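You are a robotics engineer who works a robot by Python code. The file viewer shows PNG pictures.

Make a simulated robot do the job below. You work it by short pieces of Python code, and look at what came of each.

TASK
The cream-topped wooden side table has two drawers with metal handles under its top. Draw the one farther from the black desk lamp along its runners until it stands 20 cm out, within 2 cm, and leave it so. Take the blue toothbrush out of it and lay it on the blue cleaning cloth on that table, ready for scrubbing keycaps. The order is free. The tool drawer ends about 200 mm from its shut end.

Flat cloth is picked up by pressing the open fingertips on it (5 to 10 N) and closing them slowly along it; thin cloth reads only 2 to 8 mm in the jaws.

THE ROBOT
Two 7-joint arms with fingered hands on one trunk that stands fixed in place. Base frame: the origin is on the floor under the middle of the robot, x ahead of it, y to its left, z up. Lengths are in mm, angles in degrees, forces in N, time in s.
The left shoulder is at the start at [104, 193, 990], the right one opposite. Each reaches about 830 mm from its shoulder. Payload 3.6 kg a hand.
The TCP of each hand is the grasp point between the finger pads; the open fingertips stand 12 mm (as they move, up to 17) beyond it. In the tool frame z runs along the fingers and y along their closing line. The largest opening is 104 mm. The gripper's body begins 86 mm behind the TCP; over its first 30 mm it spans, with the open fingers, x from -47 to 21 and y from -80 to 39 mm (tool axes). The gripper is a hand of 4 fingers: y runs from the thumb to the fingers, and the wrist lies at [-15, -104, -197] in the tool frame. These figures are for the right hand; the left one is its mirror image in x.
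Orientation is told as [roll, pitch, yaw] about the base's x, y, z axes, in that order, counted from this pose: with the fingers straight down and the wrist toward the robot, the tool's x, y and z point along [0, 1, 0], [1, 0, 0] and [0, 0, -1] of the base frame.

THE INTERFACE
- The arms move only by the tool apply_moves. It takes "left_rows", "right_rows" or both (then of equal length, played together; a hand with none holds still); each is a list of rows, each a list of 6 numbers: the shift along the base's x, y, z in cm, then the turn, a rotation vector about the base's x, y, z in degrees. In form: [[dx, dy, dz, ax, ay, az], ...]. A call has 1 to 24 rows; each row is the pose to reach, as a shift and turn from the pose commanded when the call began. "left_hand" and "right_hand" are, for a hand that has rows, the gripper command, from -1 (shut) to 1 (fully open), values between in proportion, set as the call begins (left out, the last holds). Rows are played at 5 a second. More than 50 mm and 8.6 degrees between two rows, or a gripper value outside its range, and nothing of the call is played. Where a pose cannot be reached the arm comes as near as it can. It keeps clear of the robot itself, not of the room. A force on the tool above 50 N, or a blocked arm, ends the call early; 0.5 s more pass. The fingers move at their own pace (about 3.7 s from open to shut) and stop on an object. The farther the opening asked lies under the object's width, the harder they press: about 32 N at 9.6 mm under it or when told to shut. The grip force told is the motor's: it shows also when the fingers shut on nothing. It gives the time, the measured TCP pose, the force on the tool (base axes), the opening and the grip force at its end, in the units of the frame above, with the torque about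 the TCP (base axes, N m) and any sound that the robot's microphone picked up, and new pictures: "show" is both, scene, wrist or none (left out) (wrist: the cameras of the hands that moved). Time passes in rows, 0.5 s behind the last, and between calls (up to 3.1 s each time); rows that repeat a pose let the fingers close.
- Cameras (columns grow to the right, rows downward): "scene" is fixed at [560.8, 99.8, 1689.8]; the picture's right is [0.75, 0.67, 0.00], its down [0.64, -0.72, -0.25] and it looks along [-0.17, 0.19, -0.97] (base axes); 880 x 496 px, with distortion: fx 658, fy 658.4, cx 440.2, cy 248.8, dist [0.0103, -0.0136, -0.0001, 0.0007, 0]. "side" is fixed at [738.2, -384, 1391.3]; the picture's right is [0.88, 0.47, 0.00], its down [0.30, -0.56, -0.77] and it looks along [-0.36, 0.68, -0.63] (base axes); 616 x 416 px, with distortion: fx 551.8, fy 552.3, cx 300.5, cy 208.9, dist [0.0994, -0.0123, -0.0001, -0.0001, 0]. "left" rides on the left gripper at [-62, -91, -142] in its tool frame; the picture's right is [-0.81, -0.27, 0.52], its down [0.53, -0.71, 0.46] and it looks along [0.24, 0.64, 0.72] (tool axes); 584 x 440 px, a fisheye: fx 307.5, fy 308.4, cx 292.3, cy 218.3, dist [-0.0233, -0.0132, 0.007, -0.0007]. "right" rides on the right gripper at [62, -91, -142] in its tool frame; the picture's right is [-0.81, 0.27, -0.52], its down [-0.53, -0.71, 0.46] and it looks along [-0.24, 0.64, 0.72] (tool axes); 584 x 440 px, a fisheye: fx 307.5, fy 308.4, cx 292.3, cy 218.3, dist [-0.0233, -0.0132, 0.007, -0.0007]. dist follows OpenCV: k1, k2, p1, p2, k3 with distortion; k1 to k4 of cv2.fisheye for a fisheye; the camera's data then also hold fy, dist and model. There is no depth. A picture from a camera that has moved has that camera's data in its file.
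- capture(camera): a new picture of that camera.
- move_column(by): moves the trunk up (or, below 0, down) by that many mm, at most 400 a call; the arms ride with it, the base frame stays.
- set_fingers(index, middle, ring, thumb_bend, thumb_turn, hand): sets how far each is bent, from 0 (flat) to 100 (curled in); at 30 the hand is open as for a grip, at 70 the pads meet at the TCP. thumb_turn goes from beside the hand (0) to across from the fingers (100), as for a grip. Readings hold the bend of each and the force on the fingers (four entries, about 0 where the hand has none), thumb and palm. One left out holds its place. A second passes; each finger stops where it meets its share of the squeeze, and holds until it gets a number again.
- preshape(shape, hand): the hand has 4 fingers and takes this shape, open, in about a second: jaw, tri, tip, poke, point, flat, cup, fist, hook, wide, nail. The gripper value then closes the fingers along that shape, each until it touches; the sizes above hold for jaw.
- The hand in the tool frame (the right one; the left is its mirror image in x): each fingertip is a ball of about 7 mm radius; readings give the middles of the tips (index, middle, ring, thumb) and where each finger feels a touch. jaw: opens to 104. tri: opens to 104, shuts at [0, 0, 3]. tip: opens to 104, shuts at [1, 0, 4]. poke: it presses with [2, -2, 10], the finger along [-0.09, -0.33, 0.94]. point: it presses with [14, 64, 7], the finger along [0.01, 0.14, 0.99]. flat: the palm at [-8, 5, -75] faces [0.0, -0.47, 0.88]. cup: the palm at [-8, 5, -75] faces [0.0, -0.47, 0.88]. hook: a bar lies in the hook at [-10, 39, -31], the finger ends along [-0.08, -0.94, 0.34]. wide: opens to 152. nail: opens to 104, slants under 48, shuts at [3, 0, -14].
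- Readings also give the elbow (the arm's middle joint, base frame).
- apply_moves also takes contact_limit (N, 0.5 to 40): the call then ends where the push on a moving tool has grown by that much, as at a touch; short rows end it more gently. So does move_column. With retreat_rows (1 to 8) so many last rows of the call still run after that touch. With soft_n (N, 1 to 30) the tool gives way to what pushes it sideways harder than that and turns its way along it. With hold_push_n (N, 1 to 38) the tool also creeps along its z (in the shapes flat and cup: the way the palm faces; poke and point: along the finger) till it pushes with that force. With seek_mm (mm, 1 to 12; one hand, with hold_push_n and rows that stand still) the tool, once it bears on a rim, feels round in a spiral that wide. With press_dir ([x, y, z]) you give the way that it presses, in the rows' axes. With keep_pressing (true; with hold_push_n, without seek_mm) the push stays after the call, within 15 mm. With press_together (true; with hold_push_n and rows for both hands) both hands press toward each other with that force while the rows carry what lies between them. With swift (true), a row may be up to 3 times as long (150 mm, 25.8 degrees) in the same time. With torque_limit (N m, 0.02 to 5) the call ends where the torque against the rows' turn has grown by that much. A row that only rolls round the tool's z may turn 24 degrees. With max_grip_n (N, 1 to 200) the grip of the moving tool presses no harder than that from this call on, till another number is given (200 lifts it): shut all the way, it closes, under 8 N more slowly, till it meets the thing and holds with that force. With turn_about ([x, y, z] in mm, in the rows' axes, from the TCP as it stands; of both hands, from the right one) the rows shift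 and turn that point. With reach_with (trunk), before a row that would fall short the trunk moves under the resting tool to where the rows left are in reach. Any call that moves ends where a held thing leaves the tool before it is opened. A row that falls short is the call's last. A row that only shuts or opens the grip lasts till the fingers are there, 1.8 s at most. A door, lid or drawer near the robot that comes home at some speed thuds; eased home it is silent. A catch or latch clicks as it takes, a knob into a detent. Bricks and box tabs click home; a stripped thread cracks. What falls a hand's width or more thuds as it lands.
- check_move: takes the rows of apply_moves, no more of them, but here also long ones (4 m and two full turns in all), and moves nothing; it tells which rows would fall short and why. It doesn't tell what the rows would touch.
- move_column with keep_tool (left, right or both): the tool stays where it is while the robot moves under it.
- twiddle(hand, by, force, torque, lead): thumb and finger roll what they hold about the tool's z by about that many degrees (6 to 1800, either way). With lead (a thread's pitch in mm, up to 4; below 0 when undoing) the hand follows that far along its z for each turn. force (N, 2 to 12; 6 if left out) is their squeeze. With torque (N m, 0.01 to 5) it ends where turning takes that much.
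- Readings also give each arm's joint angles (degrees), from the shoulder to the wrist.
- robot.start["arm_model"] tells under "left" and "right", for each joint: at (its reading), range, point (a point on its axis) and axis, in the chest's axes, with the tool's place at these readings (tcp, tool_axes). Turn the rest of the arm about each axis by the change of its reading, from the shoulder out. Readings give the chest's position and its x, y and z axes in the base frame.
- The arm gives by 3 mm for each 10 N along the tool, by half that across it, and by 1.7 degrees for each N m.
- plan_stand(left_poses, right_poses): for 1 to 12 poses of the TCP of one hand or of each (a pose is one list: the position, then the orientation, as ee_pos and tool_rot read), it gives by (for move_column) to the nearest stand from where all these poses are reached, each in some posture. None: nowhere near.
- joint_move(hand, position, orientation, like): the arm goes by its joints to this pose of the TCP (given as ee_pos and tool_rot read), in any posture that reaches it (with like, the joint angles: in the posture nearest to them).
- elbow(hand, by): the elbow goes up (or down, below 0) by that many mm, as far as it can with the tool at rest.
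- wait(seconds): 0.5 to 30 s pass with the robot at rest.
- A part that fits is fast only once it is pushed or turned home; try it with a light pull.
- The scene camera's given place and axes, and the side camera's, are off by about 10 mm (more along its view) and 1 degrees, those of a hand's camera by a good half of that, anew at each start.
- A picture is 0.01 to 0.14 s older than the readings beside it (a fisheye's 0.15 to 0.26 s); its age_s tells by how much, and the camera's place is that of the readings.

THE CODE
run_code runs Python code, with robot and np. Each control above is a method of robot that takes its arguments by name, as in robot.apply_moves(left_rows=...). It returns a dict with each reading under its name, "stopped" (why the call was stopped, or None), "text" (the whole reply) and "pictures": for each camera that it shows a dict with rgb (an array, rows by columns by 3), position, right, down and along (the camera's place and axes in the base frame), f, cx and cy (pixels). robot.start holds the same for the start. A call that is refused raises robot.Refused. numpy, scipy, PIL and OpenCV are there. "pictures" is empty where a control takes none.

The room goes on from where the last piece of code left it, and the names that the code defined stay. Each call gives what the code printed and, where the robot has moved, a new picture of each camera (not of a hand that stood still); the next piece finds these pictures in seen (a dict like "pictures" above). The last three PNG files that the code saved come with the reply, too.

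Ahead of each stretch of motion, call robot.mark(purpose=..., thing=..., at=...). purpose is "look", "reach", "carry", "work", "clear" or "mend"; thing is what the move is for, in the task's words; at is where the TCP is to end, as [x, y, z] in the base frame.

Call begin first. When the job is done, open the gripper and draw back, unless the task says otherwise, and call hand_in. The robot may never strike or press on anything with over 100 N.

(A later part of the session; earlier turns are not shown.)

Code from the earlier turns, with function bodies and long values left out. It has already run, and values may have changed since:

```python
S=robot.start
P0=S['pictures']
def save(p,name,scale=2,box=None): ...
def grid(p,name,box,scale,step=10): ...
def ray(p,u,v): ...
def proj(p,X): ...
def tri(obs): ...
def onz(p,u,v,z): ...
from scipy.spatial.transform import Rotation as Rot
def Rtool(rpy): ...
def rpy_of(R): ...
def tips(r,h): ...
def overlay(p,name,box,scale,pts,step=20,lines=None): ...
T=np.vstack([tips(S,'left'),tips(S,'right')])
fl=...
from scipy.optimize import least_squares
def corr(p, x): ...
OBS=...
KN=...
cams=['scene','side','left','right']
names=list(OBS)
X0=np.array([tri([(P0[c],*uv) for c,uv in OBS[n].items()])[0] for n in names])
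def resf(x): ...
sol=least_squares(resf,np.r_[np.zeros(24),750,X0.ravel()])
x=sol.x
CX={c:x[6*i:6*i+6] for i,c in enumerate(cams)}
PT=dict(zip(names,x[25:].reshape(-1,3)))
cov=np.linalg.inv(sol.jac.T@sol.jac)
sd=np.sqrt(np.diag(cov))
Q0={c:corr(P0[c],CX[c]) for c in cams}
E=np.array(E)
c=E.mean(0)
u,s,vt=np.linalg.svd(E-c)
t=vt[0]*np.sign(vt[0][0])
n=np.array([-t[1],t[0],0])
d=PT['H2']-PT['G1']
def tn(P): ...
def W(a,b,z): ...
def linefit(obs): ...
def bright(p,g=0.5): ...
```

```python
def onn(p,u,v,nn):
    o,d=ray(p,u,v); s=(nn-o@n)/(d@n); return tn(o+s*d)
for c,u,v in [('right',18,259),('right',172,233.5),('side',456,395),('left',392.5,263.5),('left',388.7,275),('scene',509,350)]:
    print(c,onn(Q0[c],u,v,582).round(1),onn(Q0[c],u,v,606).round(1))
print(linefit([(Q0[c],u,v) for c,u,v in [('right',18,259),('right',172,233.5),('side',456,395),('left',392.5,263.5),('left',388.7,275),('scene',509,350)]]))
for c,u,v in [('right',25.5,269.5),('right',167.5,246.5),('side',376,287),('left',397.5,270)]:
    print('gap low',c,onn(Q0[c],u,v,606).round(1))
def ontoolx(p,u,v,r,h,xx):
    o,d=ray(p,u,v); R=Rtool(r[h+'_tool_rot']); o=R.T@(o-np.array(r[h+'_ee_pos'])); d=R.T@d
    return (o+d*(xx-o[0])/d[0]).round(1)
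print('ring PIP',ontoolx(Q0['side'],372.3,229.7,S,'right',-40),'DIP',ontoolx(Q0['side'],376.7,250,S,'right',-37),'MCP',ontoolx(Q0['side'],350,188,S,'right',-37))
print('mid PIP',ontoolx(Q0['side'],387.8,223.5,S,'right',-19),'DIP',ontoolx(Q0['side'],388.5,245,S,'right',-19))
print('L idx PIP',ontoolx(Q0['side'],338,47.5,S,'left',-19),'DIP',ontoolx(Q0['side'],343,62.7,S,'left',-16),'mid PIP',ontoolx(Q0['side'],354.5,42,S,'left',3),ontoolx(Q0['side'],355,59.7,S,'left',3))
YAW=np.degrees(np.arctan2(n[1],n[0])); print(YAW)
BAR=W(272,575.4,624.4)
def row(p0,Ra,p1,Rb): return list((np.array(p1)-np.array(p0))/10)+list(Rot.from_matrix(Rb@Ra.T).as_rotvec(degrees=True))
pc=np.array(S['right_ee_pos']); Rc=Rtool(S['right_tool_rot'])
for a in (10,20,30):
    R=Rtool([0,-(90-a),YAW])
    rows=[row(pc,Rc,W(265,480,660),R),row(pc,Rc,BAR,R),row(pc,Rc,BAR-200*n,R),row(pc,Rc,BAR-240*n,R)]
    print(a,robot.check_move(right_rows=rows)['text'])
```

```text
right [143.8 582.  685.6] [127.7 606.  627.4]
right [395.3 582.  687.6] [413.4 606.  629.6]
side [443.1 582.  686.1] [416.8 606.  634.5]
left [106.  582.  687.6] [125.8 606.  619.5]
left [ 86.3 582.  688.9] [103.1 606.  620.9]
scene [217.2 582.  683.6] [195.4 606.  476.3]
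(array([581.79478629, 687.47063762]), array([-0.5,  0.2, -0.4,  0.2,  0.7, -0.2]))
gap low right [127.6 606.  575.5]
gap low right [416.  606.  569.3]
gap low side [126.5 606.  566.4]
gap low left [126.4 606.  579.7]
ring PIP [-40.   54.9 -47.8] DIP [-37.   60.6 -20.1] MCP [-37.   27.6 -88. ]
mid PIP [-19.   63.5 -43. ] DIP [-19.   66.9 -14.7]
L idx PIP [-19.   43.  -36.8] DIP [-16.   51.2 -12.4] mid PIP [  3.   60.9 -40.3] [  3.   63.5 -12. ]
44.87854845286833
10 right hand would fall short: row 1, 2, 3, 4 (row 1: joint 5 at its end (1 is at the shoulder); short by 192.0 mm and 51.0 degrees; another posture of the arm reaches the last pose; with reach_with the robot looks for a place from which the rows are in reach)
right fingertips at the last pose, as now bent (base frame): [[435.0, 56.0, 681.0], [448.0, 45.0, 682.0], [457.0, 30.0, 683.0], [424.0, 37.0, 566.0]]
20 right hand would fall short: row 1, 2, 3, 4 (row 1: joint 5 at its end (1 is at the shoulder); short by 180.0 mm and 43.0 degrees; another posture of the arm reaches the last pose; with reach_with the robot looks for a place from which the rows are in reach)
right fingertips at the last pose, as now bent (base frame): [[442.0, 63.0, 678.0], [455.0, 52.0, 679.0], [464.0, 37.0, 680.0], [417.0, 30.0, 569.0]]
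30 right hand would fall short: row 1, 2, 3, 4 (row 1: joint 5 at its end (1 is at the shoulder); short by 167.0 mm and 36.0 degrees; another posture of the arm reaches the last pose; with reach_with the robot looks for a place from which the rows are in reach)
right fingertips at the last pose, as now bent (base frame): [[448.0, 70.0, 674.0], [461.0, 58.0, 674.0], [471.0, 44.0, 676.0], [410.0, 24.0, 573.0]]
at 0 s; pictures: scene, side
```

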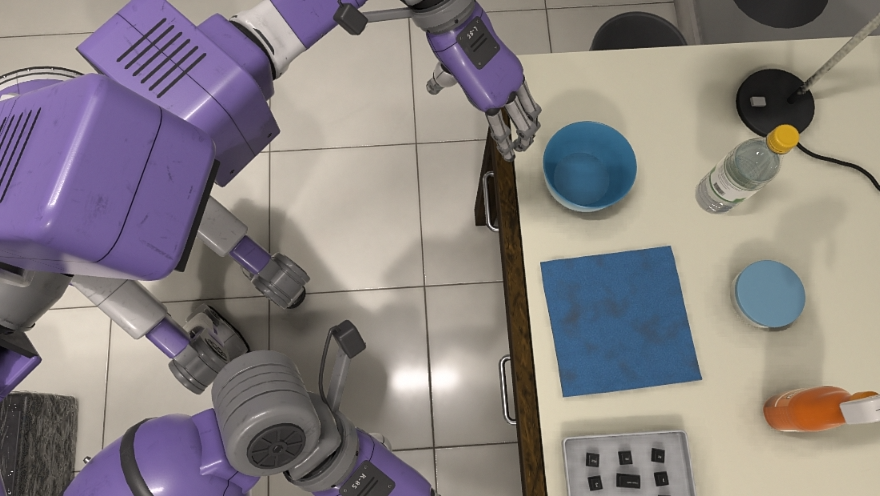

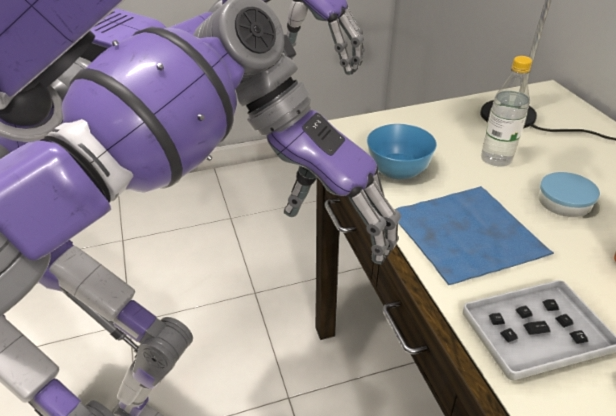

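```python
AM=S['arm_model']
def chest(r): return np.array(r['chest position']),np.array(r['chest axes']).T
def fk(h,q,ch=None):
    m=AM[h]; cp,cR=ch or chest(S)
    R=np.eye(3); p=np.zeros(3); pts=[]
    for i in range(7):
        a=np.array(m['axis'][i]); a=a/np.linalg.norm(a); o=np.array(m['point'][i])
        pts.append(cp+cR@(R@o+p))
        th=np.radians(q[i]-m['at'][i]); K=np.array([[0,-a[2],a[1]],[a[2],0,-a[0]],[-a[1],a[0],0]])
        Ri=np.eye(3)+np.sin(th)*K+(1-np.cos(th))*K@K
        p=R@(o-Ri@o)+p; R=R@Ri
    return cp+cR@(R@np.array(m['tcp'])+p), cR@R@np.array(m['tool_axes']).T, np.array(pts)
def ik(h,P,R,q0,ch=None,w=0.02):
    rg=np.array(AM[h]['range'])
    def f(q):
        p,Rq,_=fk(h,q,ch)
        return np.r_[p-P,Rot.from_matrix(Rq@R.T).as_rotvec(degrees=True)*3,w*(q-q0)]
    s=least_squares(f,np.clip(q0,rg[:,0]+.5,rg[:,1]-.5),bounds=(rg[:,0],rg[:,1]),max_nfev=60)
    return s.x,np.linalg.norm(s.fun[:6])
def margin(h,q):
    rg=np.array(AM[h]['range']); return np.minimum(q-rg[:,0],rg[:,1]-q).min()
np.set_printoptions(suppress=True,linewidth=160)
print(fk('right',S['right_joint angles']))
rng=np.random.default_rng(0)
def sols(h,P,R,N=25,ch=None):
    rg=np.array(AM[h]['range']); out=[]
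    for i in range(N):
        q,e=ik(h,P,R,rng.uniform(rg[:,0],rg[:,1])*0.8,ch)
        if e<1: out.append(q)
    out.sort(key=lambda q:-margin(h,q))
    return out
R20=Rtool([0,-70,YAW])
for h in ('right','left'):
  for P in (BAR,BAR-200*n):
    print(h,P.round())
    for q in sols(h,P,R20)[:12]: print(q.round(),round(margin(h,q)),'elb',fk(h,q)[2][3].round())
```

```text
(array([559.31541047,  41.2695936 , 980.18695505]), array([[-0.00025421,  0.99997554, -0.0002509 ],
       [ 1.00000029,  0.00026166, -0.00018712],
       [-0.00025224, -0.00025123, -0.99997536]]), array([[ 103.49092   , -123.396     ,  990.768     ],
       [ 103.50452   , -191.396     ,  990.768     ],
       [ 186.8205556 , -216.60067146, 1025.27438161],
       [ 387.07930977, -247.37107928, 1111.75259915],
       [ 426.67013607, -163.91579963, 1140.36060099],
       [ 454.89817768,   26.32711586, 1177.47079717],
       [ 488.04325485,   26.26837163, 1133.50973741]]))
right [600. 213. 624.]
[  85.   -4. -104.   42.   83.   55.  -16.] 19 elb [ 324. -139.  774.]
[ 68.  -7. -59.  43.  26.  40.  -2.] 16 elb [ 270. -129.  733.]
[ 67.  -8. -55.  43.  20.  40.   0.] 15 elb [ 265. -125.  731.]
[ 65.  -9. -48.  43.  10.  39.   4.] 14 elb [ 257. -119.  727.]
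[ 63. -12. -40.  43.  -3.  39.  10.] 11 elb [ 248. -110.  725.]
[ 62. -13. -36.  43.  -9.  39.  13.] 10 elb [ 245. -105.  725.]
[ 59. -18. -21.  43. -31.  41.  22.] 5 elb [232. -85. 725.]
[  72.   -5.  -70.   43. -138.  -43.  172.] 0 elb [ 284. -137.  740.]
[  58.  -23.   -8.   43.  130.  -45. -152.] 0 elb [224. -66. 730.]
[ 58. -23.  -8.  43. -50.  45.  28.] 0 elb [224. -66. 730.]
[  58.  -23.   -8.   43.  130.  -45. -152.] 0 elb [224. -66. 730.]
[ 58. -23.  -8.  43. -50.  45.  28.] 0 elb [224. -66. 730.]
right [458.  72. 624.]
[ 58.  31. -79.  92.  60.  46. -31.] 52 elb [ 205. -328.  728.]
[ 52.  30. -70.  92.  51.  41. -26.] 52 elb [ 180. -321.  716.]
[ 47.  28. -63.  92.  42.  37. -20.] 51 elb [ 160. -313.  708.]
[ 44.  26. -58.  92.  35.  35. -16.] 49 elb [ 148. -307.  703.]
[ 43.  25. -56.  92.  32.  34. -13.] 48 elb [ 141. -303.  700.]
[ 34.  18. -41.  92.   3.  30.   8.] 41 elb [ 101. -270.  687.]
[ 30.  14. -35.  92. -12.  31.  19.] 37 elb [  84. -250.  683.]
[ 25.   3. -22.  92. -40.  37.  39.] 26 elb [  57. -199.  681.]
[ 24.   1. -19.  92. -46.  38.  43.] 24 elb [  52. -187.  682.]
[  56.   31.  -76.   92. -123.  -44.  150.] 22 elb [ 197. -326.  724.]
[ 22.  -6. -12.  92. -58.  44.  50.] 17 elb [  44. -154.  685.]
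[ 21. -10.  -8.  92. -63.  48.  53.] 13 elb [  41. -136.  689.]
left [600. 213. 624.]
[ 54.   9. -43.  68. -91. -86. 107.] 29 elb [209. 221. 697.]
[ 51.   5. -35.  68.  82.  81. -72.] 28 elb [196. 204. 691.]
[ 57.  11. -49.  68. -86. -90. 107.] 25 elb [219. 231. 702.]
[ 57.  11. -50.  68. -85. -91. 108.] 24 elb [222. 233. 703.]
[ 57.  11. -50.  68.  95.  91. -72.] 24 elb [222. 234. 703.]
[  47.   -3.  -22.   68. -112.  -72.  110.] 20 elb [178. 168. 687.]
[  46.   -5.  -17.   68. -117.  -70.  112.] 18 elb [173. 156. 688.]
[ 63.  15. -62.  68. 105.  98. -71.] 17 elb [244. 250. 716.]
[ 46.  -6. -16.  68.  62.  69. -68.] 17 elb [172. 153. 688.]
[ 46.  -7. -14.  68.  60.  68. -67.] 16 elb [171. 148. 688.]
[  70.   18.  -76.   68.  -62. -105.  112.] 10 elb [272. 262. 735.]
[ 45. -14.  -4.  68.  48.  62. -63.] 9 elb [165. 118. 693.]
left [458.  72. 624.]
[ 37.  -6. -48.  74.  69.  98. -80.] 17 elb [114. 139. 682.]
[ 32. -11. -40.  74.  60.  91. -77.] 12 elb [ 93. 117. 687.]
[ 31. -12. -37.  74.  58.  90. -76.] 11 elb [ 88. 110. 689.]
[  42.   -2.  -58.   74. -102. -105.   98.] 10 elb [140. 158. 682.]
[ 26. -20. -26.  74.  45.  82. -69.] 3 elb [ 67.  74. 703.]
[  49.    1.  -69.   74.  -92. -113.   97.] 2 elb [173. 175. 686.]
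[ 25. -23. -22.  74.  40.  80. -67.] 0 elb [ 62.  62. 710.]
[ 25. -23. -22.  74.  40.  80. -67.] 0 elb [ 62.  62. 710.]
[ 25. -23. -22.  74.  40.  80. -67.] 0 elb [ 62.  62. 710.]
[  51.    2.  -71.   74.  -90. -115.   97.] 0 elb [180. 177. 687.]
[ 25. -23. -22.  74.  40.  80. -67.] 0 elb [ 62.  62. 710.]
[ 25. -23. -22.  74.  40.  80. -67.] 0 elb [ 62.  62. 710.]
at 0 s; pictures: none, as the robot has not moved
```

```python
q0=np.array(S['right_joint angles'])
PRE=W(265,495,635)
qp,e=ik('right',PRE,R20,np.array([65,10,-65,70,30,40,-15.])); print(qp.round(),e)
for s in np.linspace(0,1,11):
    q=q0+(qp-q0)*s; p,R,pts=fk('right',q)
    print(round(s,1),tn(p).round(),rpy_of(R).round(),'wrist',tn(pts[5]).round(),'elb',pts[3].round())
print('left hand',tn(S['left_ee_pos']),tn(fk('left',S['left_joint angles'])[2]).round())
for yaw in (-45,0,45,90,135):
  for h in ('right','left'):
    for P in (W(272,490,590),W(190,735,750)):
        ss=sols(h,P,Rtool([0,0,yaw]),10)
        print(h,yaw,tn(P).round(),[ (q.round().astype(int).tolist(),round(margin(h,q))) for q in ss[:2]])
```

```text
[ 58.   9. -61.  73.  37.  32. -15.] 0.004467636330010632
0.0 [365. 425. 980.] [-0.  0.  0.] wrist [ 302.  341. 1177.] elb [ 387. -247. 1112.]
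0.1 [298. 425. 919.] [14. 22. -0.] wrist [ 324.  361. 1132.] elb [ 403. -244. 1065.]
0.2 [230. 419. 891.] [29. 46.  2.] wrist [ 341.  377. 1080.] elb [ 412. -241. 1017.]
0.3 [178. 418. 891.] [53. 70. 14.] wrist [ 354.  388. 1025.] elb [ 413. -238.  968.]
0.4 [150. 427. 906.] [174.  78. 124.] wrist [363. 393. 965.] elb [ 405. -235.  919.]
0.5 [149. 447. 919.] [-148.   52.  152.] wrist [365. 391. 903.] elb [ 391. -232.  872.]
0.6 [171. 474. 915.] [-134.   24.  155.] wrist [361. 383. 840.] elb [ 368. -229.  827.]
0.7 [207. 500. 883.] [-123.   -6.  153.] wrist [351. 367. 777.] elb [ 339. -226.  787.]
0.8 [241. 517. 821.] [-111.  -35.  147.] wrist [334. 343. 715.] elb [ 304. -223.  752.]
0.9 [264. 517. 734.] [-85. -62. 126.] wrist [310. 312. 657.] elb [ 264. -220.  723.]
1.0 [265. 495. 635.] [ -0. -70.  45.] wrist [280. 274. 604.] elb [ 219. -217.  701.]
left hand [-13.28036924 527.47469304 995.9       ] [[ -16.  162.  991.]
 [ -64.  210.  991.]
 [-130.  275.  976.]
 [-276.  440.  965.]
 [-227.  465. 1044.]
 [ -99.  464. 1192.]
 [ -75.  488. 1149.]]
right -45 [272. 490. 590.] [([94, -23, -82, 47, 18, -99, 114], 0), ([95, -23, -83, 46, 20, -99, 114], 0)]
right -45 [190. 735. 750.] []
left -45 [272. 490. 590.] [([79, 51, -62, 101, 59, -46, -1], 43), ([98, 54, -88, 101, 62, -35, 9], 43)]
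left -45 [190. 735. 750.] [([112, 54, -67, 54, 105, -68, -52], 47), ([113, 54, -69, 54, -74, 67, 127], 45)]
right 0 [272. 490. 590.] [([110, -6, -107, 76, 36, -74, 99], 17), ([106, -5, -101, 76, -148, 76, -85], 16)]
right 0 [190. 735. 750.] []
left 0 [272. 490. 590.] [([51, 23, -25, 111, 9, -78, 31], 33), ([69, 42, -53, 111, 18, -72, 56], 33)]
left 0 [190. 735. 750.] [([126, 63, -94, 81, 76, -49, 24], 44), ([-28, 123, 44, 81, 91, -33, 27], 24)]
right 45 [272. 490. 590.] [([105, 6, -97, 80, 42, -48, 45], 29), ([110, 5, -105, 80, -135, 44, -129], 28)]
right 45 [190. 735. 750.] []
left 45 [272. 490. 590.] [([87, 33, -76, 103, 20, -101, 108], 14), ([99, 35, -91, 103, -151, 96, -62], 13)]
left 45 [190. 735. 750.] [([112, 54, -73, 84, 45, -82, 75], 33), ([147, 50, -128, 84, -115, 62, -91], 19)]
right 90 [272. 490. 590.] [([88, -2, -58, 60, -115, 65, 133], 21), ([83, -5, -48, 60, 56, -70, -50], 18)]
right 90 [190. 735. 750.] []
left 90 [272. 490. 590.] [([63, -10, -15, 83, -42, -115, 92], 0), ([61, -23, 0, 83, -60, -104, 83], 0)]
left 90 [190. 735. 750.] [([134, 37, -110, 62, -112, 93, -65], 22), ([108, -16, 58, 62, -89, -80, 53], 7)]
right 135 [272. 490. 590.] []
right 135 [190. 735. 750.] []
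left 135 [272. 490. 590.] [([123, 9, -128, 58, -72, 92, 0], 19), ([102, 14, -82, 58, -113, 115, -1], 0)]
left 135 [190. 735. 750.] []
at 0 s; pictures: none, as the robot has not moved
```

```python
Z=np.array([0,0,1.])
def Runder(a):
    a=np.radians(a); z=np.cos(a)*n-np.sin(a)*Z; x=t; y=np.cross(z,x); return np.array([x,y,z]).T
for a in (-10,0,10):
    R=Runder(a); print('a',a,rpy_of(R).round(1))
    for P in (W(282,582,624),W(282,500,624),W(282,382,624),W(282,335,624)):
        ss=[q for q in sols('right',P,R,16) if q[4]+q[6]<0]
        print(tn(P).round(),[ (q.round().astype(int).tolist(),round(margin('right',q))) for q in ss[:4]])
    rows=[row(pc,Rc,W(282,490,630),R),row(pc,Rc,W(282,582,624),R),row(pc,Rc,W(282,382,624),R),row(pc,Rc,W(282,335,624),R)]
    print(robot.check_move(right_rows=rows)['text'])
```

```text
a -10 [180.   80.   44.9]
[282. 582. 624.] [([87, 3, -88, 69, -8, -27, -113], 26), ([114, -8, -134, 69, -17, -35, -50], 13), ([53, -19, -26, 69, -164, 31, -29], 0), ([53, -19, -26, 69, -164, 31, -29], 0)]
[282. 500. 624.] [([82, 17, -89, 91, -13, -35, -111], 40), ([87, 17, -95, 91, -16, -36, -102], 40), ([70, 15, -74, 91, -7, -33, -132], 38), ([68, 15, -71, 91, -5, -33, -137], 35)]
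[282. 382. 624.] [([51, 30, -64, 113, -10, -34, -140], 31), ([19, -8, -17, 113, -151, 46, -49], 13), ([19, -8, -17, 113, -151, 45, -48], 13), ([28, 11, -33, 113, -162, 36, -17], 2)]
[282. 335. 624.] [([92, 37, -117, 119, -36, -51, -83], 25), ([52, 40, -71, 119, -21, -34, -126], 25), ([45, 37, -62, 119, -14, -32, -138], 25), ([39, 34, -55, 119, -8, -31, -149], 23)]
right hand would fall short: row 2 (row 2: the arm would meet the robot's body; short by 6.0 mm and 0.0 degrees; another posture of the arm reaches the last pose; with reach_with the robot looks for a place from which the rows are in reach)
right fingertips at the last pose, as now bent (base frame): [[450.0, 41.0, 568.0], [439.0, 54.0, 567.0], [424.0, 63.0, 566.0], [431.0, 30.0, 683.0]]
solution.py:74: UserWarning: Gimbal lock detected. Setting third angle to zero since it is not possible to uniquely determine all angles.
a 0 [135.1  90.    0. ]
[282. 582. 624.] [([102, 1, -106, 72, 14, -32, -108], 24), ([112, -3, -120, 72, 10, -30, -88], 20), ([115, -5, -126, 72, 9, -29, -79], 18), ([76, -1, -65, 72, 14, -40, -156], 16)]
[282. 500. 624.] [([92, 16, -96, 94, 6, -43, -115], 39), ([81, 16, -82, 94, 8, -44, -132], 39), ([80, 16, -81, 94, 8, -44, -134], 38), ([100, 14, -107, 94, 4, -42, -102], 37)]
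[282. 382. 624.] [([68, 33, -79, 117, -1, -48, -132], 27), ([49, 27, -57, 117, 5, -49, -157], 15), ([40, 20, -46, 117, 9, -50, -172], 0)]
[282. 335. 624.] [([81, 41, -98, 124, -12, -50, -112], 20), ([88, 39, -107, 124, -14, -51, -104], 20), ([83, 40, -101, 124, -12, -50, -109], 20), ([82, 40, -100, 124, -12, -50, -110], 20)]
right hand would fall short: row 1, 2, 3, 4 (row 1: joint 5 at its end (1 is at the shoulder); short by 20.0 mm and 8.0 degrees; another posture of the arm reaches the last pose; with reach_with the robot looks for a place from which the rows are in reach)
right fingertips at the last pose, as now bent (base frame): [[443.0, 34.0, 566.0], [432.0, 46.0, 565.0], [417.0, 56.0, 565.0], [438.0, 37.0, 683.0]]
a 10 [   0.    80.  -135.1]
[282. 582. 624.] [([84, -2, -70, 70, 25, -51, -155], 17), ([75, -6, -57, 70, 18, -54, -167], 5), ([79, -4, -62, 70, -159, 53, 18], 5), ([73, -8, -52, 70, -164, 55, 9], 0)]
[282. 500. 624.] [([116, 8, -120, 94, 23, -41, -97], 27), ([80, 13, -75, 94, 20, -57, -145], 27), ([62, 3, -51, 94, 13, -63, -170], 2), ([67, 7, -58, 94, -164, 61, 18], 0)]
[282. 382. 624.] [([88, 31, -95, 119, 12, -57, -122], 25), ([53, 23, -56, 119, 12, -65, -161], 11)]
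[282. 335. 624.] [([76, 39, -87, 126, 8, -59, -129], 18), ([47, 30, -54, 126, 11, -64, -160], 12), ([38, 23, -44, 126, 11, -66, -172], 0), ([38, 23, -44, 126, 11, -66, -172], 0)]
right hand would fall short: row 3, 4 (row 3: joint 5 at its end (1 is at the shoulder); short by 34.0 mm and 0.0 degrees; another posture of the arm reaches the last pose; with reach_with the robot looks for a place from which the rows are in reach)
right fingertips at the last pose, as now bent (base frame): [[436.0, 26.0, 567.0], [425.0, 39.0, 566.0], [410.0, 48.0, 566.0], [446.0, 44.0, 682.0]]
at 0 s; pictures: scene, side
```

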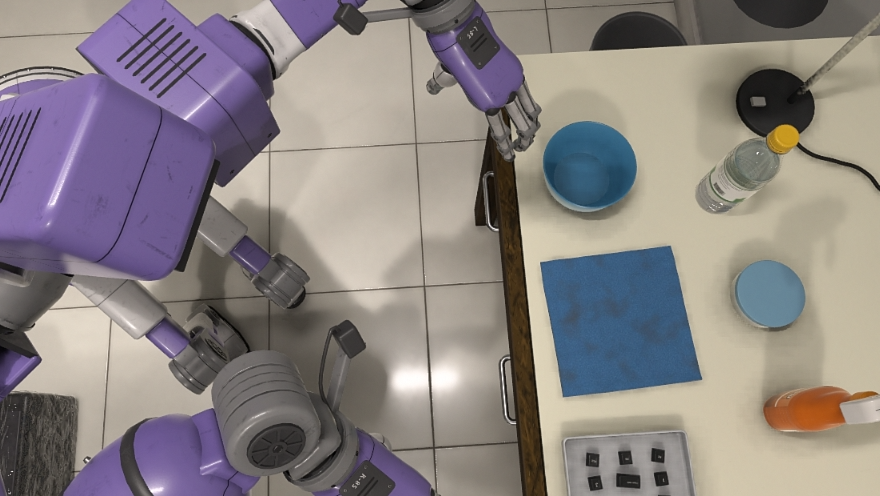

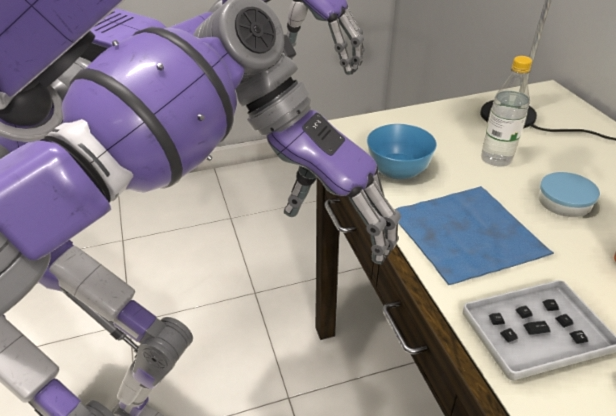

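```python
HANDPTS=np.array([[6,66,10],[-28,66,8],[0,-66,10],[-40,74,-40],[20,74,-40],[-47,39,-100],[21,39,-100],[62,-91,-142],[0,-80,-100]])
def trace(h,qa,qb,N=11,ch=None):
    for s in np.linspace(0,1,N):
        q=qa+(qb-qa)*s; p,R,pts=fk(h,q,ch)
        hp=tn(p+(HANDPTS*([1,1,1] if h=='right' else [-1,1,1]))@R.T)
        print(round(s,2),tn(p).round(),'z',tn(R[:,2]).round(2),'y',tn(R[:,1]).round(2),'maxn',hp[:,1].max().round(),'minz',hp[:,2].min().round(),'wrist',tn(pts[5]).round(),'elb',pts[3].round())
Ru=Runder(-8)
PRE=W(282,500,620)
qu,e=ik('right',PRE,Ru,np.array([88,17,-93,91,-10,-36,-108.])); print(qu.round(),e)
trace('right',q0,qu)
q=qu
for nn in (540,582,500,440,382,335):
    q,e=ik('right',W(282,nn,624),Ru,q); print(nn,q.round(),round(e,2),fk('right',q)[2][3].round())
```

```text
[  86.   17.  -94.   91.  -11.  -37. -108.] 0.0006379954175386149
0.0 [365. 425. 980.] z [-0. -0. -1.] y [ 0.71  0.71 -0.  ] maxn 492.0 minz 970.0 wrist [ 302.  341. 1177.] elb [ 387. -247. 1112.]
0.1 [309. 441. 925.] z [-0.29 -0.03 -0.96] y [ 0.58  0.79 -0.21] maxn 513.0 minz 897.0 wrist [ 318.  356. 1131.] elb [ 399. -248. 1078.]
0.2 [251. 450. 891.] z [-0.58 -0.06 -0.81] y [ 0.43  0.83 -0.36] maxn 525.0 minz 847.0 wrist [ 330.  367. 1083.] elb [ 407. -248. 1044.]
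0.3 [201. 459. 877.] z [-0.81 -0.05 -0.59] y [ 0.29  0.83 -0.47] maxn 533.0 minz 822.0 wrist [ 338.  374. 1032.] elb [ 411. -249. 1008.]
0.4 [168. 471. 876.] z [-0.95  0.01 -0.3 ] y [ 0.18  0.82 -0.55] maxn 543.0 minz 816.0 wrist [341. 376. 981.] elb [ 411. -250.  973.]
0.5 [157. 490. 877.] z [-0.99  0.13 -0.  ] y [ 0.11  0.79 -0.6 ] maxn 556.0 minz 801.0 wrist [340. 373. 929.] elb [ 407. -250.  938.]
0.6 [166. 513. 868.] z [-0.92  0.31  0.25] y [ 0.07  0.75 -0.66] maxn 569.0 minz 781.0 wrist [334. 365. 878.] elb [ 398. -251.  903.]
0.7 [193. 534. 839.] z [-0.75  0.53  0.41] y [ 0.06  0.67 -0.74] maxn 587.0 minz 745.0 wrist [323. 353. 828.] elb [ 386. -251.  870.]
0.8 [227. 545. 786.] z [-0.51  0.74  0.45] y [ 0.06  0.55 -0.83] maxn 590.0 minz 694.0 wrist [309. 336. 781.] elb [ 370. -252.  838.]
0.9 [260. 535. 710.] z [-0.25  0.9   0.35] y [ 0.04  0.37 -0.93] maxn 570.0 minz 623.0 wrist [290. 315. 736.] elb [ 351. -253.  809.]
1.0 [282. 500. 620.] z [-0.    0.99  0.14] y [-0.    0.14 -0.99] maxn 519.0 minz 541.0 wrist [267. 290. 696.] elb [ 328. -253.  781.]
540 [  89.   11.  -94.   82.   -7.  -34. -108.] 0.0 [ 342. -220.  790.]
582 [  91.    3.  -94.   70.   -4.  -29. -109.] 0.0 [ 351. -179.  799.]
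500 [  86.   17.  -94.   92.  -10.  -37. -108.] 0.0 [ 330. -254.  783.]
440 [  82.   26.  -94.  104.  -16.  -41. -107.] 0.0 [ 305. -302.  778.]
382 [  78.   35.  -95.  114.  -21.  -43. -106.] 0.0 [ 276. -344.  778.]
335 [  74.   42.  -95.  120.  -27.  -43. -104.] 0.0 [ 248. -377.  784.]
at 0 s; pictures: none, as the robot has not moved
```

```python
def evalpath(h,qa,qb,N=41):
    ps=[];cl=1e9
    for s in np.linspace(0,1,N):
        p,R,pts=fk(h,qa+(qb-qa)*s); ps.append(p)
        hp=tn(p+HANDPTS@R.T)
        d1=np.hypot(np.maximum(582-hp[:,1],0),np.maximum(np.maximum(hp[:,2]-735,687-hp[:,2]),0))
        cl=min(cl,d1.min())
    ps=np.array(ps); u=ps[-1]-ps[0]; u/=np.linalg.norm(u); d=ps-ps[0]
    dev=np.linalg.norm(d-np.outer(d@u,u),axis=1).max()
    return round(dev),round(cl),round(np.linalg.norm(np.diff(ps,axis=0),axis=1).sum())
for a in (-8,0,8):
  for nn in (440,470):
    for j3 in (-75,-95,-115):
        q,e=ik('right',W(282,nn,624),Runder(a),np.array([86-(j3+94)*.8,22,j3,100,-10,-40,-108-(j3+94)*1.2]))
        print(a,nn,q.round(),round(e,1),evalpath('right',q0,q),round(margin('right',q)))
```

```text
-8 440 [  68.   25.  -76.  104.   -9.  -38. -129.] 0.0 (192, 36, 612) 40
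-8 440 [  83.   26.  -95.  104.  -16.  -41. -106.] 0.0 (178, 38, 556) 40
-8 440 [  99.   22. -115.  104.  -21.  -46.  -83.] 0.0 (174, 43, 532) 32
-8 470 [  70.   20.  -76.   98.   -6.  -37. -130.] 0.0 (196, 17, 625) 42
-8 470 [  85.   21.  -95.   98.  -13.  -39. -106.] 0.0 (182, 16, 567) 44
-8 470 [ 100.   18. -114.   98.  -18.  -44.  -83.] 0.0 (176, 23, 539) 33
0 440 [  73.   24.  -79.  107.    4.  -47. -134.] 0.0 (206, 33, 668) 37
0 440 [  90.   25.  -99.  107.   -1.  -47. -111.] 0.0 (195, 34, 604) 37
0 440 [ 107.   20. -118.  107.   -5.  -48.  -88.] 0.0 (192, 43, 571) 29
0 470 [  76.   20.  -79.  100.    6.  -46. -135.] 0.0 (210, 11, 681) 37
0 470 [  92.   20.  -99.  100.    2.  -45. -112.] 0.0 (199, 14, 616) 43
0 470 [ 108.   16. -117.  100.   -2.  -45.  -88.] 0.0 (194, 22, 579) 30
8 440 [  78.   23.  -79.  107.   14.  -56. -138.] 0.0 (219, 30, 731) 34
8 440 [  97.   23. -101.  107.   14.  -52. -116.] 0.0 (211, 30, 657) 37
8 440 [ 114.   17. -121.  107.   11.  -48.  -92.] 0.0 (210, 41, 611) 26
8 470 [  80.   18.  -79.  101.   17.  -55. -139.] 0.0 (223, 4, 744) 33
8 470 [  98.   18. -100.  101.   17.  -50. -117.] 0.0 (214, 6, 669) 41
8 470 [ 115.   12. -120.  101.   14.  -45.  -92.] 0.0 (212, 20, 619) 27
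at 0 s; pictures: none, as the robot has not moved
```

```python
Ru=Runder(-8)
PRE=W(282,430,624)
qu,e=ik('right',PRE,Ru,np.array([90,25,-104,106,-19,-43,-96.])); print(qu.round(),evalpath('right',q0,qu))
robot.mark(purpose='reach',thing='handle of the drawer farther from the black desk lamp',at=W(282,582,625).round().tolist())
r=robot.joint_move(hand='right',position=PRE.tolist(),orientation=rpy_of(Ru).tolist(),like=qu.tolist())
print(r['text'])
```

```text
[  90.   26. -104.  106.  -19.  -44.  -96.] (174, 47, 538)
clock: 3.4
left_ee_pos: [364.4, 381.6, 995.8]
left_tool_rot: [0.0, 0.0, 0.1]
left_force: [-0.2, 0.5, -0.4]
left_ft_torque: [0.03, -0.02, 0.03]
left_finger_gap: 103.8
left_grasp_force: 0.0
left_shape: jaw
left_bend: [30.0, 30.0, 30.0, 30.0, 97.0]
left_finger forces: [0.1, 0.0, 0.0, 0.0, 0.0, 0.1]
left_fingertips: [[-6.0, 57.4, 3.2], [10.7, 58.8, 3.7], [28.0, 59.6, 0.0], [0.0, -58.9, 2.2]]
left_joint angles: [35.5, 80.7, 58.6, 125.7, 94.9, -109.0, 29.4]
left_elbow: [116.1, 503.8, 965.1]
right_ee_pos: [503.1, 104.7, 624.0]
right_tool_rot: [-178.5, 82.2, 46.6]
right_force: [0.0, 0.2, 0.5]
right_ft_torque: [-0.01, 0.01, 0.01]
right_finger_gap: 103.7
right_grasp_force: 0.0
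right_shape: jaw
right_bend: [30.0, 30.0, 30.0, 30.0, 97.0]
right_finger forces: [0.0, 0.1, 0.1, 0.1, 0.0, 0.0]
right_fingertips: [[6.0, 57.8, 2.6], [-10.9, 60.2, 3.9], [-26.9, 58.7, 0.4], [0.4, -59.6, 1.8]]
right_joint angles: [89.0, 26.3, -103.0, 105.5, -18.5, -43.1, -97.2]
right_elbow: [328.5, -304.1, 800.3]
trunk travel left (down, up): [-218.0, 318.0]
chest position: [87.8, 1.3, 1003.6]
chest axes: [[0.7835, -0.0001, -0.6213], [0.0, 1.0, -0.0001], [0.6213, 0.0, 0.7835]]
at 3 s; pictures: scene, right, side
```

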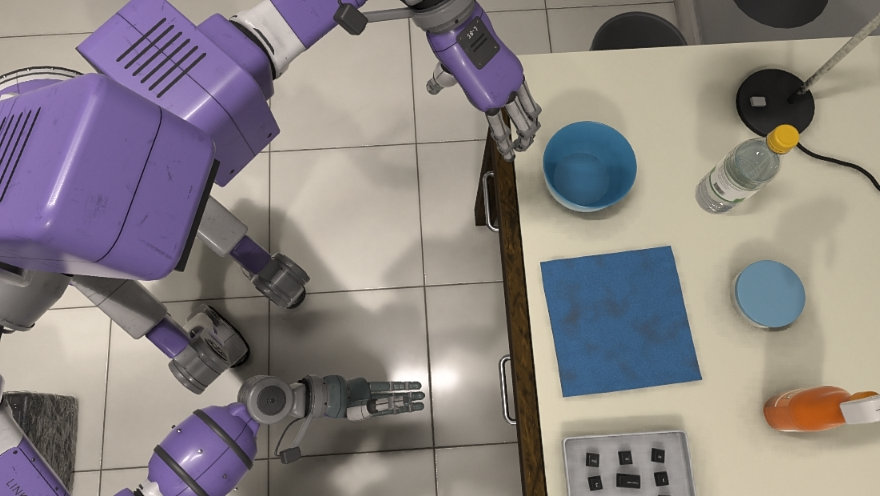

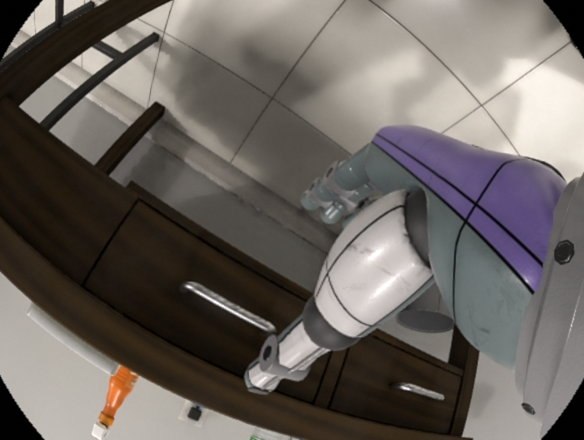

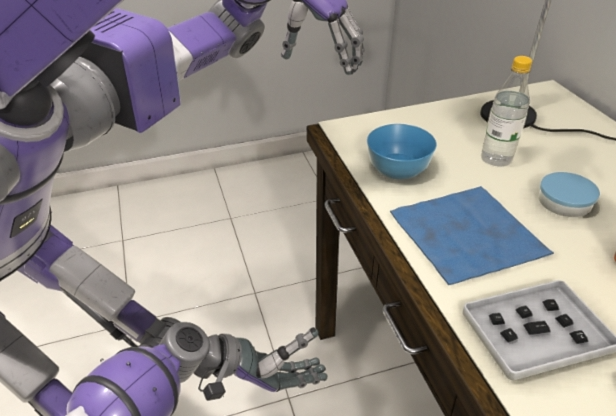

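```python
r1=r; P1=dict(seen); Q1={c:corr(P1[c],CX[c]) for c in P1}
print(list(P1))
def handle(o=0): return [np.array([W(222,605-o,624.4),W(222,585-o,624.4),W(232,575.4-o,624.4),W(272,575.4-o,624.4),W(312,575.4-o,624.4),W(322,585-o,624.4),W(322,605-o,624.4)])]
T1=tips(r1,'right')
pp=dict(Q1['right']); pp['rgb']=bright(pp,.6)
overlay(pp,'a.png',(60,170,380,430),4.5,T1,10,handle())
overlay(Q1['scene'],'b.png',(350,340,540,440),7,T1,10,handle())
overlay(Q1['side'],'c.png',(270,290,440,400),8,T1,10,handle())
```

```text
['scene', 'right', 'left', 'side']
at 3 s; pictures: a.png, b.png, c.png
```

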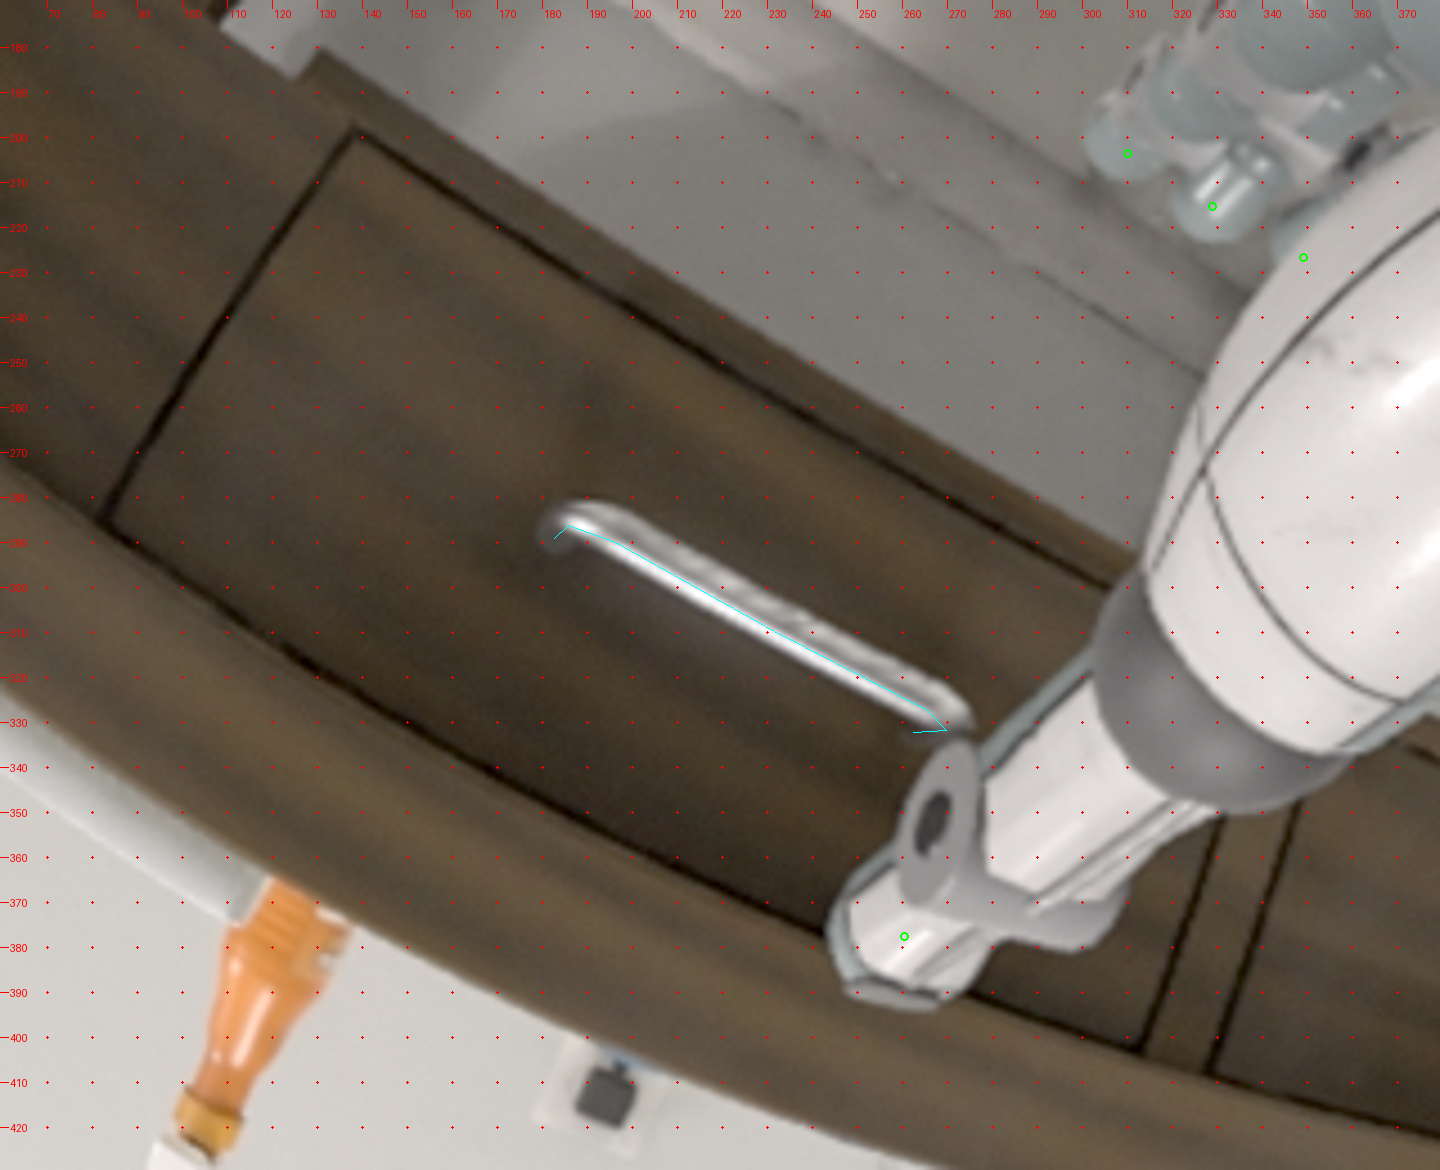

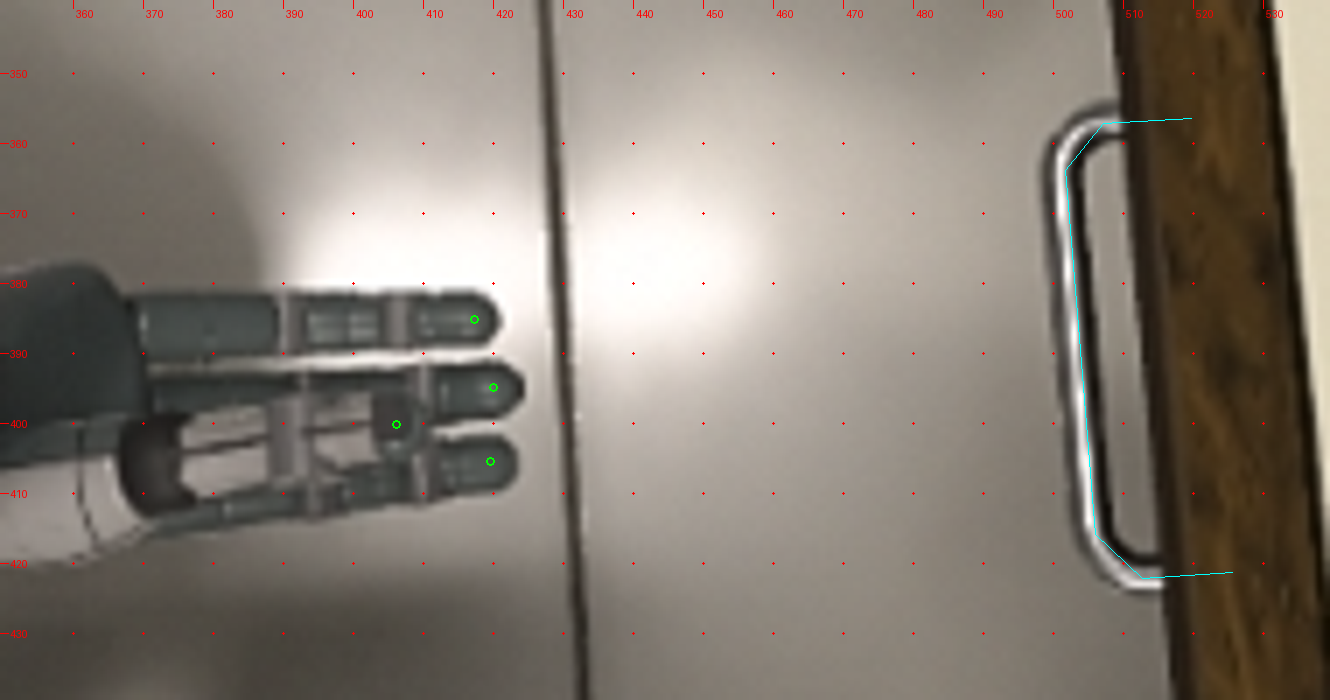

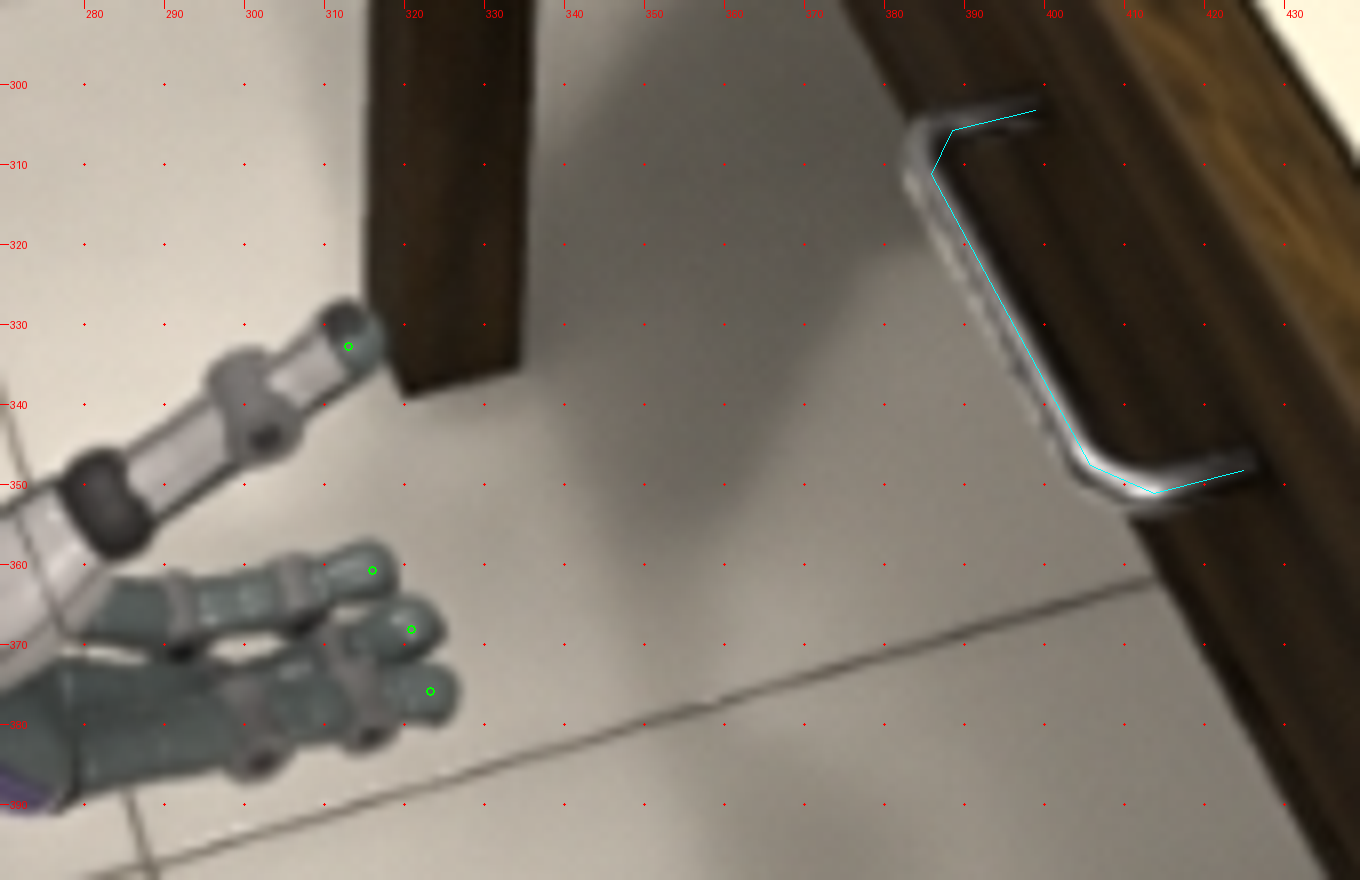

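```python
def ease(N):
    s=np.arange(1,N+1)/N; return 0.5-0.5*np.cos(np.pi*s)
def line_rows(p0,Ra,p1,Rb,N):
    full=np.array(row(p0,Ra,p1,Rb)); return [(full*s).tolist() for s in ease(N)]
def brief(r,h):
    print('t',r['clock'],'stopped',r['stopped'])
    print(' tn',tn(r[h+'_ee_pos']).round(1),'rot',r[h+'_tool_rot'],'F(tn)',tn(r[h+'_force']).round(1),'tq',r[h+'_ft_torque'],'gap',r[h+'_finger_gap'],'grip',r[h+'_grasp_force'])
    print(' ff',r[h+'_finger forces'],'tips',r[h+'_fingertips'],'q',r[h+'_joint angles'],'chest',r['chest position'])
    for k in r:
        if k not in S and k not in('pictures',): print(' ',k,r[k])
GR=W(279,581,624.8)
rows=line_rows(PRE,Ru,GR,Ru,10)
print(robot.check_move(right_rows=rows+[row(PRE,Ru,GR-200*n,Ru),row(PRE,Ru,GR-260*n,Ru)])['text'])
r=robot.apply_moves(right_rows=rows,right_hand=-0.3)
brief(r,'right')
if r['stopped'] is None and np.linalg.norm(r['right_force'])<4:
    r=robot.apply_moves(right_rows=[[0]*6],right_hand=-1)
    brief(r,'right')
rg=r
```

```text
every row is in reach
right fingertips at the last pose, as now bent (base frame): [[436.0, 32.0, 568.0], [425.0, 45.0, 567.0], [410.0, 54.0, 566.0], [420.0, 24.0, 684.0]]
t 5.7 stopped None
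 tn [279.2 581.  625.6] rot [-179.0, 82.0, 45.7] F(tn) [-0.2 -0.1 -0.3] tq [0.0, -0.01, 0.01] gap 35.5 grip 0.1
 ff [0.0, 0.1, 0.0, 0.0, 0.1, 0.1] tips [[5.9, 25.2, 4.3], [-10.3, 25.2, 3.9], [-27.4, 26.0, 0.3], [-0.1, -26.5, 2.4]] q [95.4, 2.3, -100.8, 70.3, -6.2, -29.9, -98.9] chest [87.7, 1.3, 1003.6]
  right joints allow a turn about the tool's z of [80.0, -80.0]
t 7.8 stopped None
 tn [280.7 582.8 628.4] rot [-179.7, 81.8, 44.9] F(tn) [1.1 3.1 6.8] tq [-0.06, 0.03, -0.06] gap 0.0 grip 32.0
 ff [1.6, 0.1, 2.0, 0.1, 31.4, 0.1] tips [[6.1, 4.1, 3.4], [-11.3, 0.3, 1.0], [-26.9, 3.7, -1.8], [-0.9, -1.7, 0.8]] q [95.7, 2.2, -100.8, 70.4, -5.9, -30.1, -99.0] chest [87.5, 1.2, 1003.7]
  left_mean force [0.09, 0.07, 0.14]
  right_mean force [0.68, 0.43, 1.04]
  right_touch [[8.1, 7.6, -11.8], None, [-27.1, 6.0, -9.0], [-0.1, 0.1, -2.2]]
  right joints allow a turn about the tool's z of [80.0, -80.0]
at 8 s; pictures: scene, right, side
```

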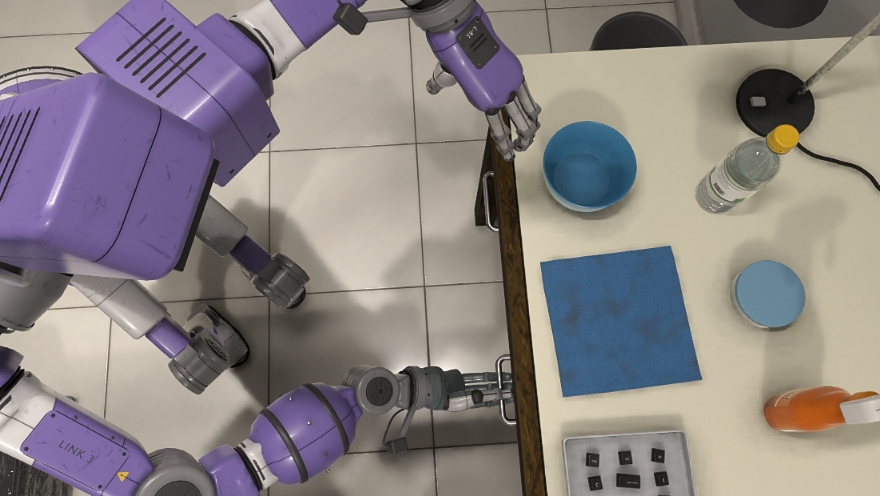

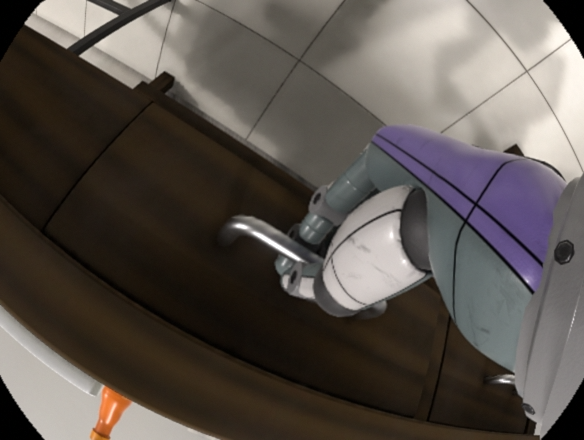

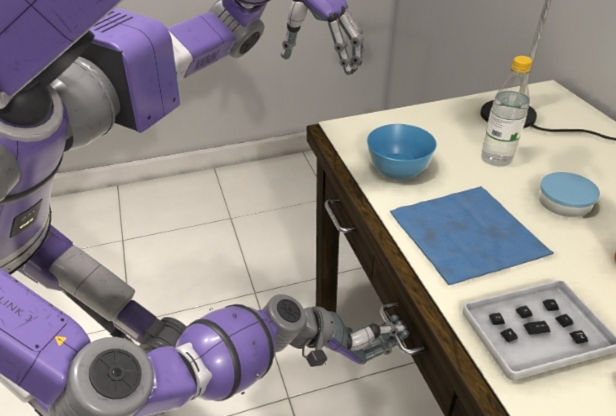

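```python
P2=dict(seen); Q2={c:corr(P2[c],CX[c]) for c in P2}
T2=tips(rg,'right'); print(tn(T2).round(1))
pp=dict(Q2['right']); pp['rgb']=bright(pp,.6)
overlay(pp,'a.png',(200,160,400,330),6,T2,10,handle())
overlay(Q2['scene'],'b.png',(430,340,540,440),10,T2,10,handle())
overlay(Q2['side'],'c.png',(330,290,440,380),10,T2,10,handle())
```

```text
[[286.8 586.7 624.8]
 [269.4 583.8 628.3]
 [253.8 581.6 624.5]
 [279.8 583.3 630.2]]
at 8 s; pictures: a.png, b.png, c.png
```

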